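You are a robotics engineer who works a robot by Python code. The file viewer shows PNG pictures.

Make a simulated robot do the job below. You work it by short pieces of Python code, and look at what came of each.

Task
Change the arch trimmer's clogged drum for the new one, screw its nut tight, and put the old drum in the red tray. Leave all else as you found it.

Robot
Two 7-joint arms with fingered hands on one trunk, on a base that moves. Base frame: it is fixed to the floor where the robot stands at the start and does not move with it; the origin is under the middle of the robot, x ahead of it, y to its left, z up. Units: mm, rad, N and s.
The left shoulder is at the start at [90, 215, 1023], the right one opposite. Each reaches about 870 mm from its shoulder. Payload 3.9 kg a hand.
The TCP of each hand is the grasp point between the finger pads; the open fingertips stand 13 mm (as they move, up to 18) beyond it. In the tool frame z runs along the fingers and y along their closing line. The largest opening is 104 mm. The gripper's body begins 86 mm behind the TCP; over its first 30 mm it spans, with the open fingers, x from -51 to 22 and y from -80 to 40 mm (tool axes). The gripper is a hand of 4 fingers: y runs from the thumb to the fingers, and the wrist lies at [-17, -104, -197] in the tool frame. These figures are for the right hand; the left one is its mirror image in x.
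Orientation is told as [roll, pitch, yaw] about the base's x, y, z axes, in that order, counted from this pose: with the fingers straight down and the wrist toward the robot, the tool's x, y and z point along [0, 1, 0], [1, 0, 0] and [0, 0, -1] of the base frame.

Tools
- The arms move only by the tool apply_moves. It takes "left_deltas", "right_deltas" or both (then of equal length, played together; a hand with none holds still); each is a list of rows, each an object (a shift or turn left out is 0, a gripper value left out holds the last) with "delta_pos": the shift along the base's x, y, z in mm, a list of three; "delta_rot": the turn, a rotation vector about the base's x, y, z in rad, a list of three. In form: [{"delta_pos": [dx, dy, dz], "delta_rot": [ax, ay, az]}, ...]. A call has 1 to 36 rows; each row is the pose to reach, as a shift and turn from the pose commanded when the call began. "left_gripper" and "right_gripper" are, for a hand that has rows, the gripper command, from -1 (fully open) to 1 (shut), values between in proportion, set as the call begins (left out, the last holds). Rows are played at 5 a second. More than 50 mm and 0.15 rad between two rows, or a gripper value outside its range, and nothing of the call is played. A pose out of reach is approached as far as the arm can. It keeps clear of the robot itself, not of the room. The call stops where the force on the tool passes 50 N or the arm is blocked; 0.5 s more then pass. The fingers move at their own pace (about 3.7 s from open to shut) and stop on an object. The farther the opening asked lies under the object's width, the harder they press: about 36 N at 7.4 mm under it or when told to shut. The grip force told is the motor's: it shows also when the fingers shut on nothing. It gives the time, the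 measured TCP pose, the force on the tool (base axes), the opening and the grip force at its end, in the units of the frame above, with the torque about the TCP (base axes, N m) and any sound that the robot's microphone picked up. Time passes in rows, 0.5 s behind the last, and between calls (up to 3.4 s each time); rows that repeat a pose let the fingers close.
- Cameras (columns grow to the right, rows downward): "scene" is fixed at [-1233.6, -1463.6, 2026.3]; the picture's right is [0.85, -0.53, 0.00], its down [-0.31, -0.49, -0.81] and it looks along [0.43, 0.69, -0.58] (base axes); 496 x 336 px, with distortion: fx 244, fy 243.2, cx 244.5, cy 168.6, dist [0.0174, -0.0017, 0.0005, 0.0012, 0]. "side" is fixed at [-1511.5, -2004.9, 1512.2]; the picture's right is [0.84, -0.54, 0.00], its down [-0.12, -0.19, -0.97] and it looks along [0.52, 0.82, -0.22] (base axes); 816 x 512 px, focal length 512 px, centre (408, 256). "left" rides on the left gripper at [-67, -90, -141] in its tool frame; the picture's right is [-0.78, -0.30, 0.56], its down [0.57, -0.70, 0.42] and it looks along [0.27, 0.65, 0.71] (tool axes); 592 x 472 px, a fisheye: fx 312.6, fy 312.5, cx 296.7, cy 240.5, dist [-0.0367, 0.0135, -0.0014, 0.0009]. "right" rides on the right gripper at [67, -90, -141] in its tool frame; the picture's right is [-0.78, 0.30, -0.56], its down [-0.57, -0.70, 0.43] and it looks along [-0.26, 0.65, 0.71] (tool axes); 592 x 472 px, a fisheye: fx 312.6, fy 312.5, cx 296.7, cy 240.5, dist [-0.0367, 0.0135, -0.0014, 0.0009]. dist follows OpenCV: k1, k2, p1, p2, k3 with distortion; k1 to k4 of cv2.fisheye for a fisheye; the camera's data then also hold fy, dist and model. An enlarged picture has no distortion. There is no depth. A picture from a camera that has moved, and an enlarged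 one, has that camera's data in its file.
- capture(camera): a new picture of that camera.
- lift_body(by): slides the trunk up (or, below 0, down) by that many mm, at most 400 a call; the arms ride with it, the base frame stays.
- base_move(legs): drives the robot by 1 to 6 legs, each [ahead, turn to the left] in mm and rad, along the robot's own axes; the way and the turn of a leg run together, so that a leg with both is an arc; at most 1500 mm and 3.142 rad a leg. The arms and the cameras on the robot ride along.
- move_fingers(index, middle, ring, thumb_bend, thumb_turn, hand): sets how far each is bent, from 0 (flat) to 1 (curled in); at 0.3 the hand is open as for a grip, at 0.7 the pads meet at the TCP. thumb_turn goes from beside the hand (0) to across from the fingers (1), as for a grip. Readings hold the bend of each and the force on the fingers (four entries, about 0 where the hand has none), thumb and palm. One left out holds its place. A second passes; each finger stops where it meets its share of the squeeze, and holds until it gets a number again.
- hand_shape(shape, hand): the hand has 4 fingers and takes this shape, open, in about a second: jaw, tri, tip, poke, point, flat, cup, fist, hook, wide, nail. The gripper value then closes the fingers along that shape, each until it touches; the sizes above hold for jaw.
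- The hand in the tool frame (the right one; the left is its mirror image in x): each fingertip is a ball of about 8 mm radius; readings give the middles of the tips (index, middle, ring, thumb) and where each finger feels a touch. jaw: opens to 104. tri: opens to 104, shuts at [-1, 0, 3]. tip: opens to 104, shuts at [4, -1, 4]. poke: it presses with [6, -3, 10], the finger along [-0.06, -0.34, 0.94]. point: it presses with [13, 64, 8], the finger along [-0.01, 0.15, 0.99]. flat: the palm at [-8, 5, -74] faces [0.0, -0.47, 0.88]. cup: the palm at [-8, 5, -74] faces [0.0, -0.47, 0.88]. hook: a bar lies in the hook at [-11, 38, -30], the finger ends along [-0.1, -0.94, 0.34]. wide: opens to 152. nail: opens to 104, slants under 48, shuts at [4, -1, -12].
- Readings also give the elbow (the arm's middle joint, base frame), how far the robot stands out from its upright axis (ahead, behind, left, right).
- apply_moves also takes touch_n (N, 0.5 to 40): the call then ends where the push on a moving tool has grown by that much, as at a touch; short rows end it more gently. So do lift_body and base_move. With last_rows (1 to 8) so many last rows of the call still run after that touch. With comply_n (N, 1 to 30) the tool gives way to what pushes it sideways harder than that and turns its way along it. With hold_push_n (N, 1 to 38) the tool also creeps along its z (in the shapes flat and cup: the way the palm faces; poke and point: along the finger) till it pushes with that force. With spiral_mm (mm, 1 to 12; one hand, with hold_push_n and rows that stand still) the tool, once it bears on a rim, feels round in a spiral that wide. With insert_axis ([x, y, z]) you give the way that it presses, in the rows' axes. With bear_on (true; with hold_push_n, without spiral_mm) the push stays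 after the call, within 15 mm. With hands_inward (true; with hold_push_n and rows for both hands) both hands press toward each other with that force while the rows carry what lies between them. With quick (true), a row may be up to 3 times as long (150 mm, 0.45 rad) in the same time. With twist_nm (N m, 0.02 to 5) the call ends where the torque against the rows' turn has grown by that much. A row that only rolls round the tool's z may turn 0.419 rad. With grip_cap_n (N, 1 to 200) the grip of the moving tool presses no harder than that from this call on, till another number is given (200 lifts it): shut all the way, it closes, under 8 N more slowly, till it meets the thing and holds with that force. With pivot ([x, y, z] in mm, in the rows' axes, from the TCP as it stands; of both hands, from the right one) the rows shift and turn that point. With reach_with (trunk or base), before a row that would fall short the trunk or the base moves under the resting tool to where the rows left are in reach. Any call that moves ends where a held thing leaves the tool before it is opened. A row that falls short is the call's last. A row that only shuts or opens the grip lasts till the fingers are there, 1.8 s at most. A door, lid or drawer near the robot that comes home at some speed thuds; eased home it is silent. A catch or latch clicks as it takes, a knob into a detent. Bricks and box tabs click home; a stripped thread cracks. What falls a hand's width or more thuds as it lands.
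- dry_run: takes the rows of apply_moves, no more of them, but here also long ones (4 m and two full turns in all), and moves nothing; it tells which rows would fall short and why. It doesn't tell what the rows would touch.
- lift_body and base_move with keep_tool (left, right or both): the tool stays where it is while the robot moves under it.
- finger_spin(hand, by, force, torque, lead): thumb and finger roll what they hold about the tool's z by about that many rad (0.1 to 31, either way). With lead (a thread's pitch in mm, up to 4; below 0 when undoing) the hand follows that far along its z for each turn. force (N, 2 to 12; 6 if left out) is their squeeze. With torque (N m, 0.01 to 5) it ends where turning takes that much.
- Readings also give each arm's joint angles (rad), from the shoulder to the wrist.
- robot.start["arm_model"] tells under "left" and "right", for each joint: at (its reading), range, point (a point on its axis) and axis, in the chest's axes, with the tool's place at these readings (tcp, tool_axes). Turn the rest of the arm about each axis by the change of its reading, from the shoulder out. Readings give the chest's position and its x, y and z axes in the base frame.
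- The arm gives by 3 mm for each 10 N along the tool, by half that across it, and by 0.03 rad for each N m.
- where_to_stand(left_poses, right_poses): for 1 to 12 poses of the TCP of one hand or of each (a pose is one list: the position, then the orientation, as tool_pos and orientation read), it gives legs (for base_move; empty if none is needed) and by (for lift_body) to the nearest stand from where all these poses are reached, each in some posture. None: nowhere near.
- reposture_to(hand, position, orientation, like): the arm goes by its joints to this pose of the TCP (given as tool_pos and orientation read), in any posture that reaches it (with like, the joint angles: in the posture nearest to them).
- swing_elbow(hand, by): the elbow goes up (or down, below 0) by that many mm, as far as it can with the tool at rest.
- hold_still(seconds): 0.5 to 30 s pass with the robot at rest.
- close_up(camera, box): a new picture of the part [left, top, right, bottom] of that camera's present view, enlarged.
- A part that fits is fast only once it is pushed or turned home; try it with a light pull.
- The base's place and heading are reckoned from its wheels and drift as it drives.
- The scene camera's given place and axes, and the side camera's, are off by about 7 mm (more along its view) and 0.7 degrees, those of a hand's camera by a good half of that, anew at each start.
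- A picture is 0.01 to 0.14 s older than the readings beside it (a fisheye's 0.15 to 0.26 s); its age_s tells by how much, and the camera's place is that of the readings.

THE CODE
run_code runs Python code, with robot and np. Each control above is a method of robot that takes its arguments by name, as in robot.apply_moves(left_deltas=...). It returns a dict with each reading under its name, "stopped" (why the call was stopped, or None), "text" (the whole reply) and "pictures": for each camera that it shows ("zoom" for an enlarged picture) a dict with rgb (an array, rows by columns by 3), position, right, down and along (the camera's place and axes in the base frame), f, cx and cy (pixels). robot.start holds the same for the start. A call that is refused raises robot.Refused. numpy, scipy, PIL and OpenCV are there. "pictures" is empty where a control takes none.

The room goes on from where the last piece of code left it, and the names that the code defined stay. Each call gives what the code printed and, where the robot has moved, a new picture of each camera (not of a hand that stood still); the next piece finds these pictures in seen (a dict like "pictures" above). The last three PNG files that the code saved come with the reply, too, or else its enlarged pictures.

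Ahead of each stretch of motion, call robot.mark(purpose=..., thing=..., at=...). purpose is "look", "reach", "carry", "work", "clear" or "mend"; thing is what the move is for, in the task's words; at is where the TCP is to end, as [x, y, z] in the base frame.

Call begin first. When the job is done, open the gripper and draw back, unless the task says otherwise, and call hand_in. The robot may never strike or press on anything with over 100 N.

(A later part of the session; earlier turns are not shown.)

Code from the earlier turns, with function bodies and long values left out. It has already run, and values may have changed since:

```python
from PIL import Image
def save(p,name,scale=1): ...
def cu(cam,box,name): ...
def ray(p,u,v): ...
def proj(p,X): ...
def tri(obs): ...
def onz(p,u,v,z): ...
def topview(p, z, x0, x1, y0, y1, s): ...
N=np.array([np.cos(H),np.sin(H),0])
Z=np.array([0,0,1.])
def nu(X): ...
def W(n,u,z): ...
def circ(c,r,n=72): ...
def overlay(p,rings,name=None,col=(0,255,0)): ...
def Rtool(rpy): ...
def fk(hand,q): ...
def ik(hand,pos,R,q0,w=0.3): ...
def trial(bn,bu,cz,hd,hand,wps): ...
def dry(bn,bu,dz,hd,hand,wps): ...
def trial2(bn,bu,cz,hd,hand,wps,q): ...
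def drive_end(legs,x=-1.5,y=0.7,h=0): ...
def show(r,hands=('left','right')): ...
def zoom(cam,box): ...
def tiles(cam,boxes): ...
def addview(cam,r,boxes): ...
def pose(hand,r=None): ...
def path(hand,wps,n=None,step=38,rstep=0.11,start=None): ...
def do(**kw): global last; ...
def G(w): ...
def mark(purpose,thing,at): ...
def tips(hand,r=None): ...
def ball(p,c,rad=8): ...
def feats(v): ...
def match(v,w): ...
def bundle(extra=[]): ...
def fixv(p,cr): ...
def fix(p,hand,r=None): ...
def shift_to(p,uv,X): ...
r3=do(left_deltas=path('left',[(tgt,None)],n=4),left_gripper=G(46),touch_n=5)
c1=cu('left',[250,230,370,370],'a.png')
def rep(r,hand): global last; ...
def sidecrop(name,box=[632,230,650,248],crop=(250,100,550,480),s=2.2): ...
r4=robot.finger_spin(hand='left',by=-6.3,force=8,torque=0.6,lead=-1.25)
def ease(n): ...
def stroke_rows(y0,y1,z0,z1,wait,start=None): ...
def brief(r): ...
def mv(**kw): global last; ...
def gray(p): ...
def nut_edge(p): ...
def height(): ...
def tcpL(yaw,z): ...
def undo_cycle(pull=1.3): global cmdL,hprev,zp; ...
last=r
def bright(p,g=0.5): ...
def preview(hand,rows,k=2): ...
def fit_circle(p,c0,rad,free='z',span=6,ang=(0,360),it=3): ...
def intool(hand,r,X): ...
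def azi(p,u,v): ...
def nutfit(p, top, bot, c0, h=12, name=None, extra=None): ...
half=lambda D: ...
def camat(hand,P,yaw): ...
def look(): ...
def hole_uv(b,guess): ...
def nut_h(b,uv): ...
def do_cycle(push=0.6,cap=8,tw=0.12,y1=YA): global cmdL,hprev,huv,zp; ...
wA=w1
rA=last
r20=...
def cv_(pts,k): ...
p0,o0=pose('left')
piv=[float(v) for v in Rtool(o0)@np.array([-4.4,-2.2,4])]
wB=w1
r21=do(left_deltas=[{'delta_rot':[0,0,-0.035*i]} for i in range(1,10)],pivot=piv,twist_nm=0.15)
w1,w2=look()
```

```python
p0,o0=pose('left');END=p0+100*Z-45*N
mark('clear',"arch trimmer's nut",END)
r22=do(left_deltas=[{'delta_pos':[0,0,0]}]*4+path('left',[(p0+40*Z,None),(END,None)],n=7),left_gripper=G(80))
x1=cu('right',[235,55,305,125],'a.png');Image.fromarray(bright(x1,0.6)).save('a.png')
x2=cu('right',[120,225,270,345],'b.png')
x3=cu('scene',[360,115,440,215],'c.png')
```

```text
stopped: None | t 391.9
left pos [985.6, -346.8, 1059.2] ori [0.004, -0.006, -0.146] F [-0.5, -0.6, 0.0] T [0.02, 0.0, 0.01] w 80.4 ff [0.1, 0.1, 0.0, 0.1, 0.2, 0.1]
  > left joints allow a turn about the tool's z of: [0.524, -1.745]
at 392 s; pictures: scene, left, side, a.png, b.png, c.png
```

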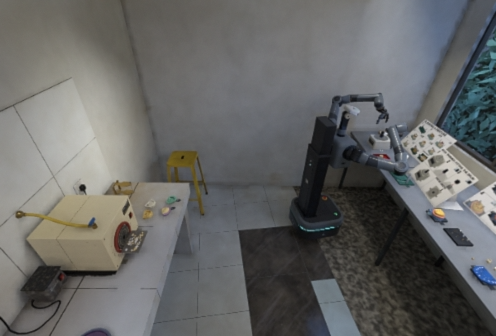

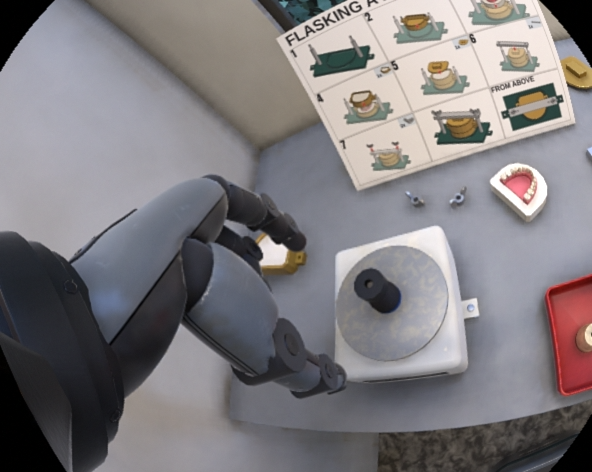

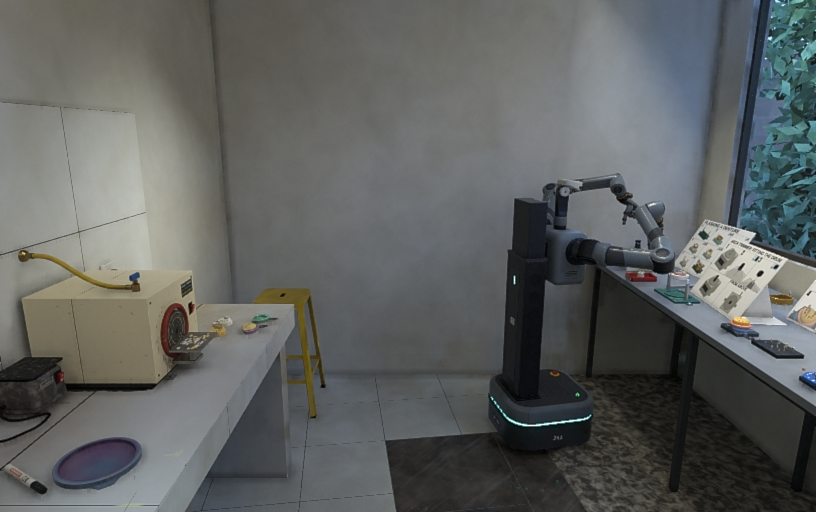

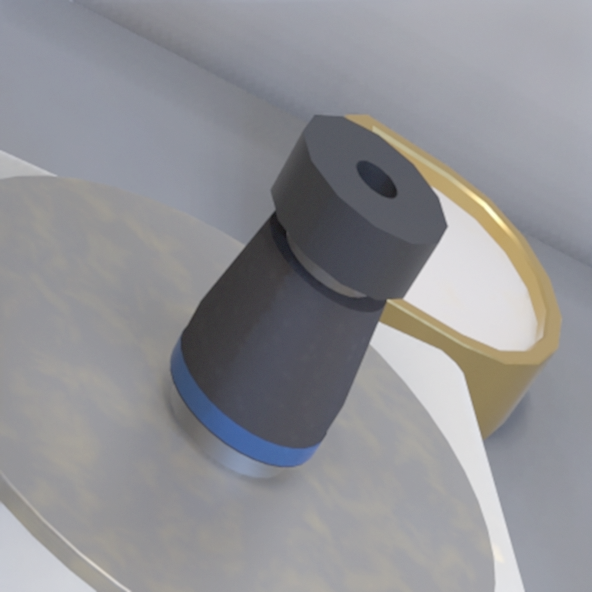

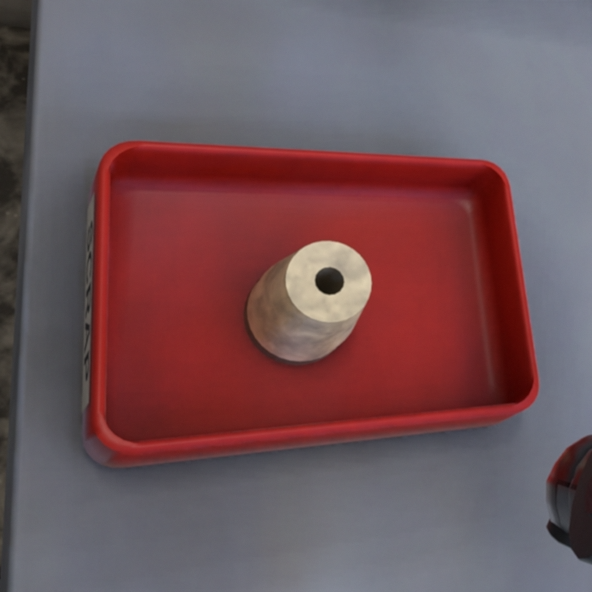

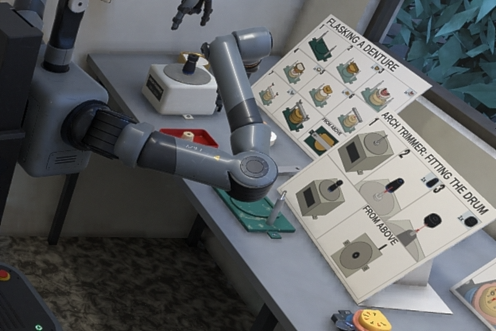

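Request:
hand_in()

```text
Handed in.
```

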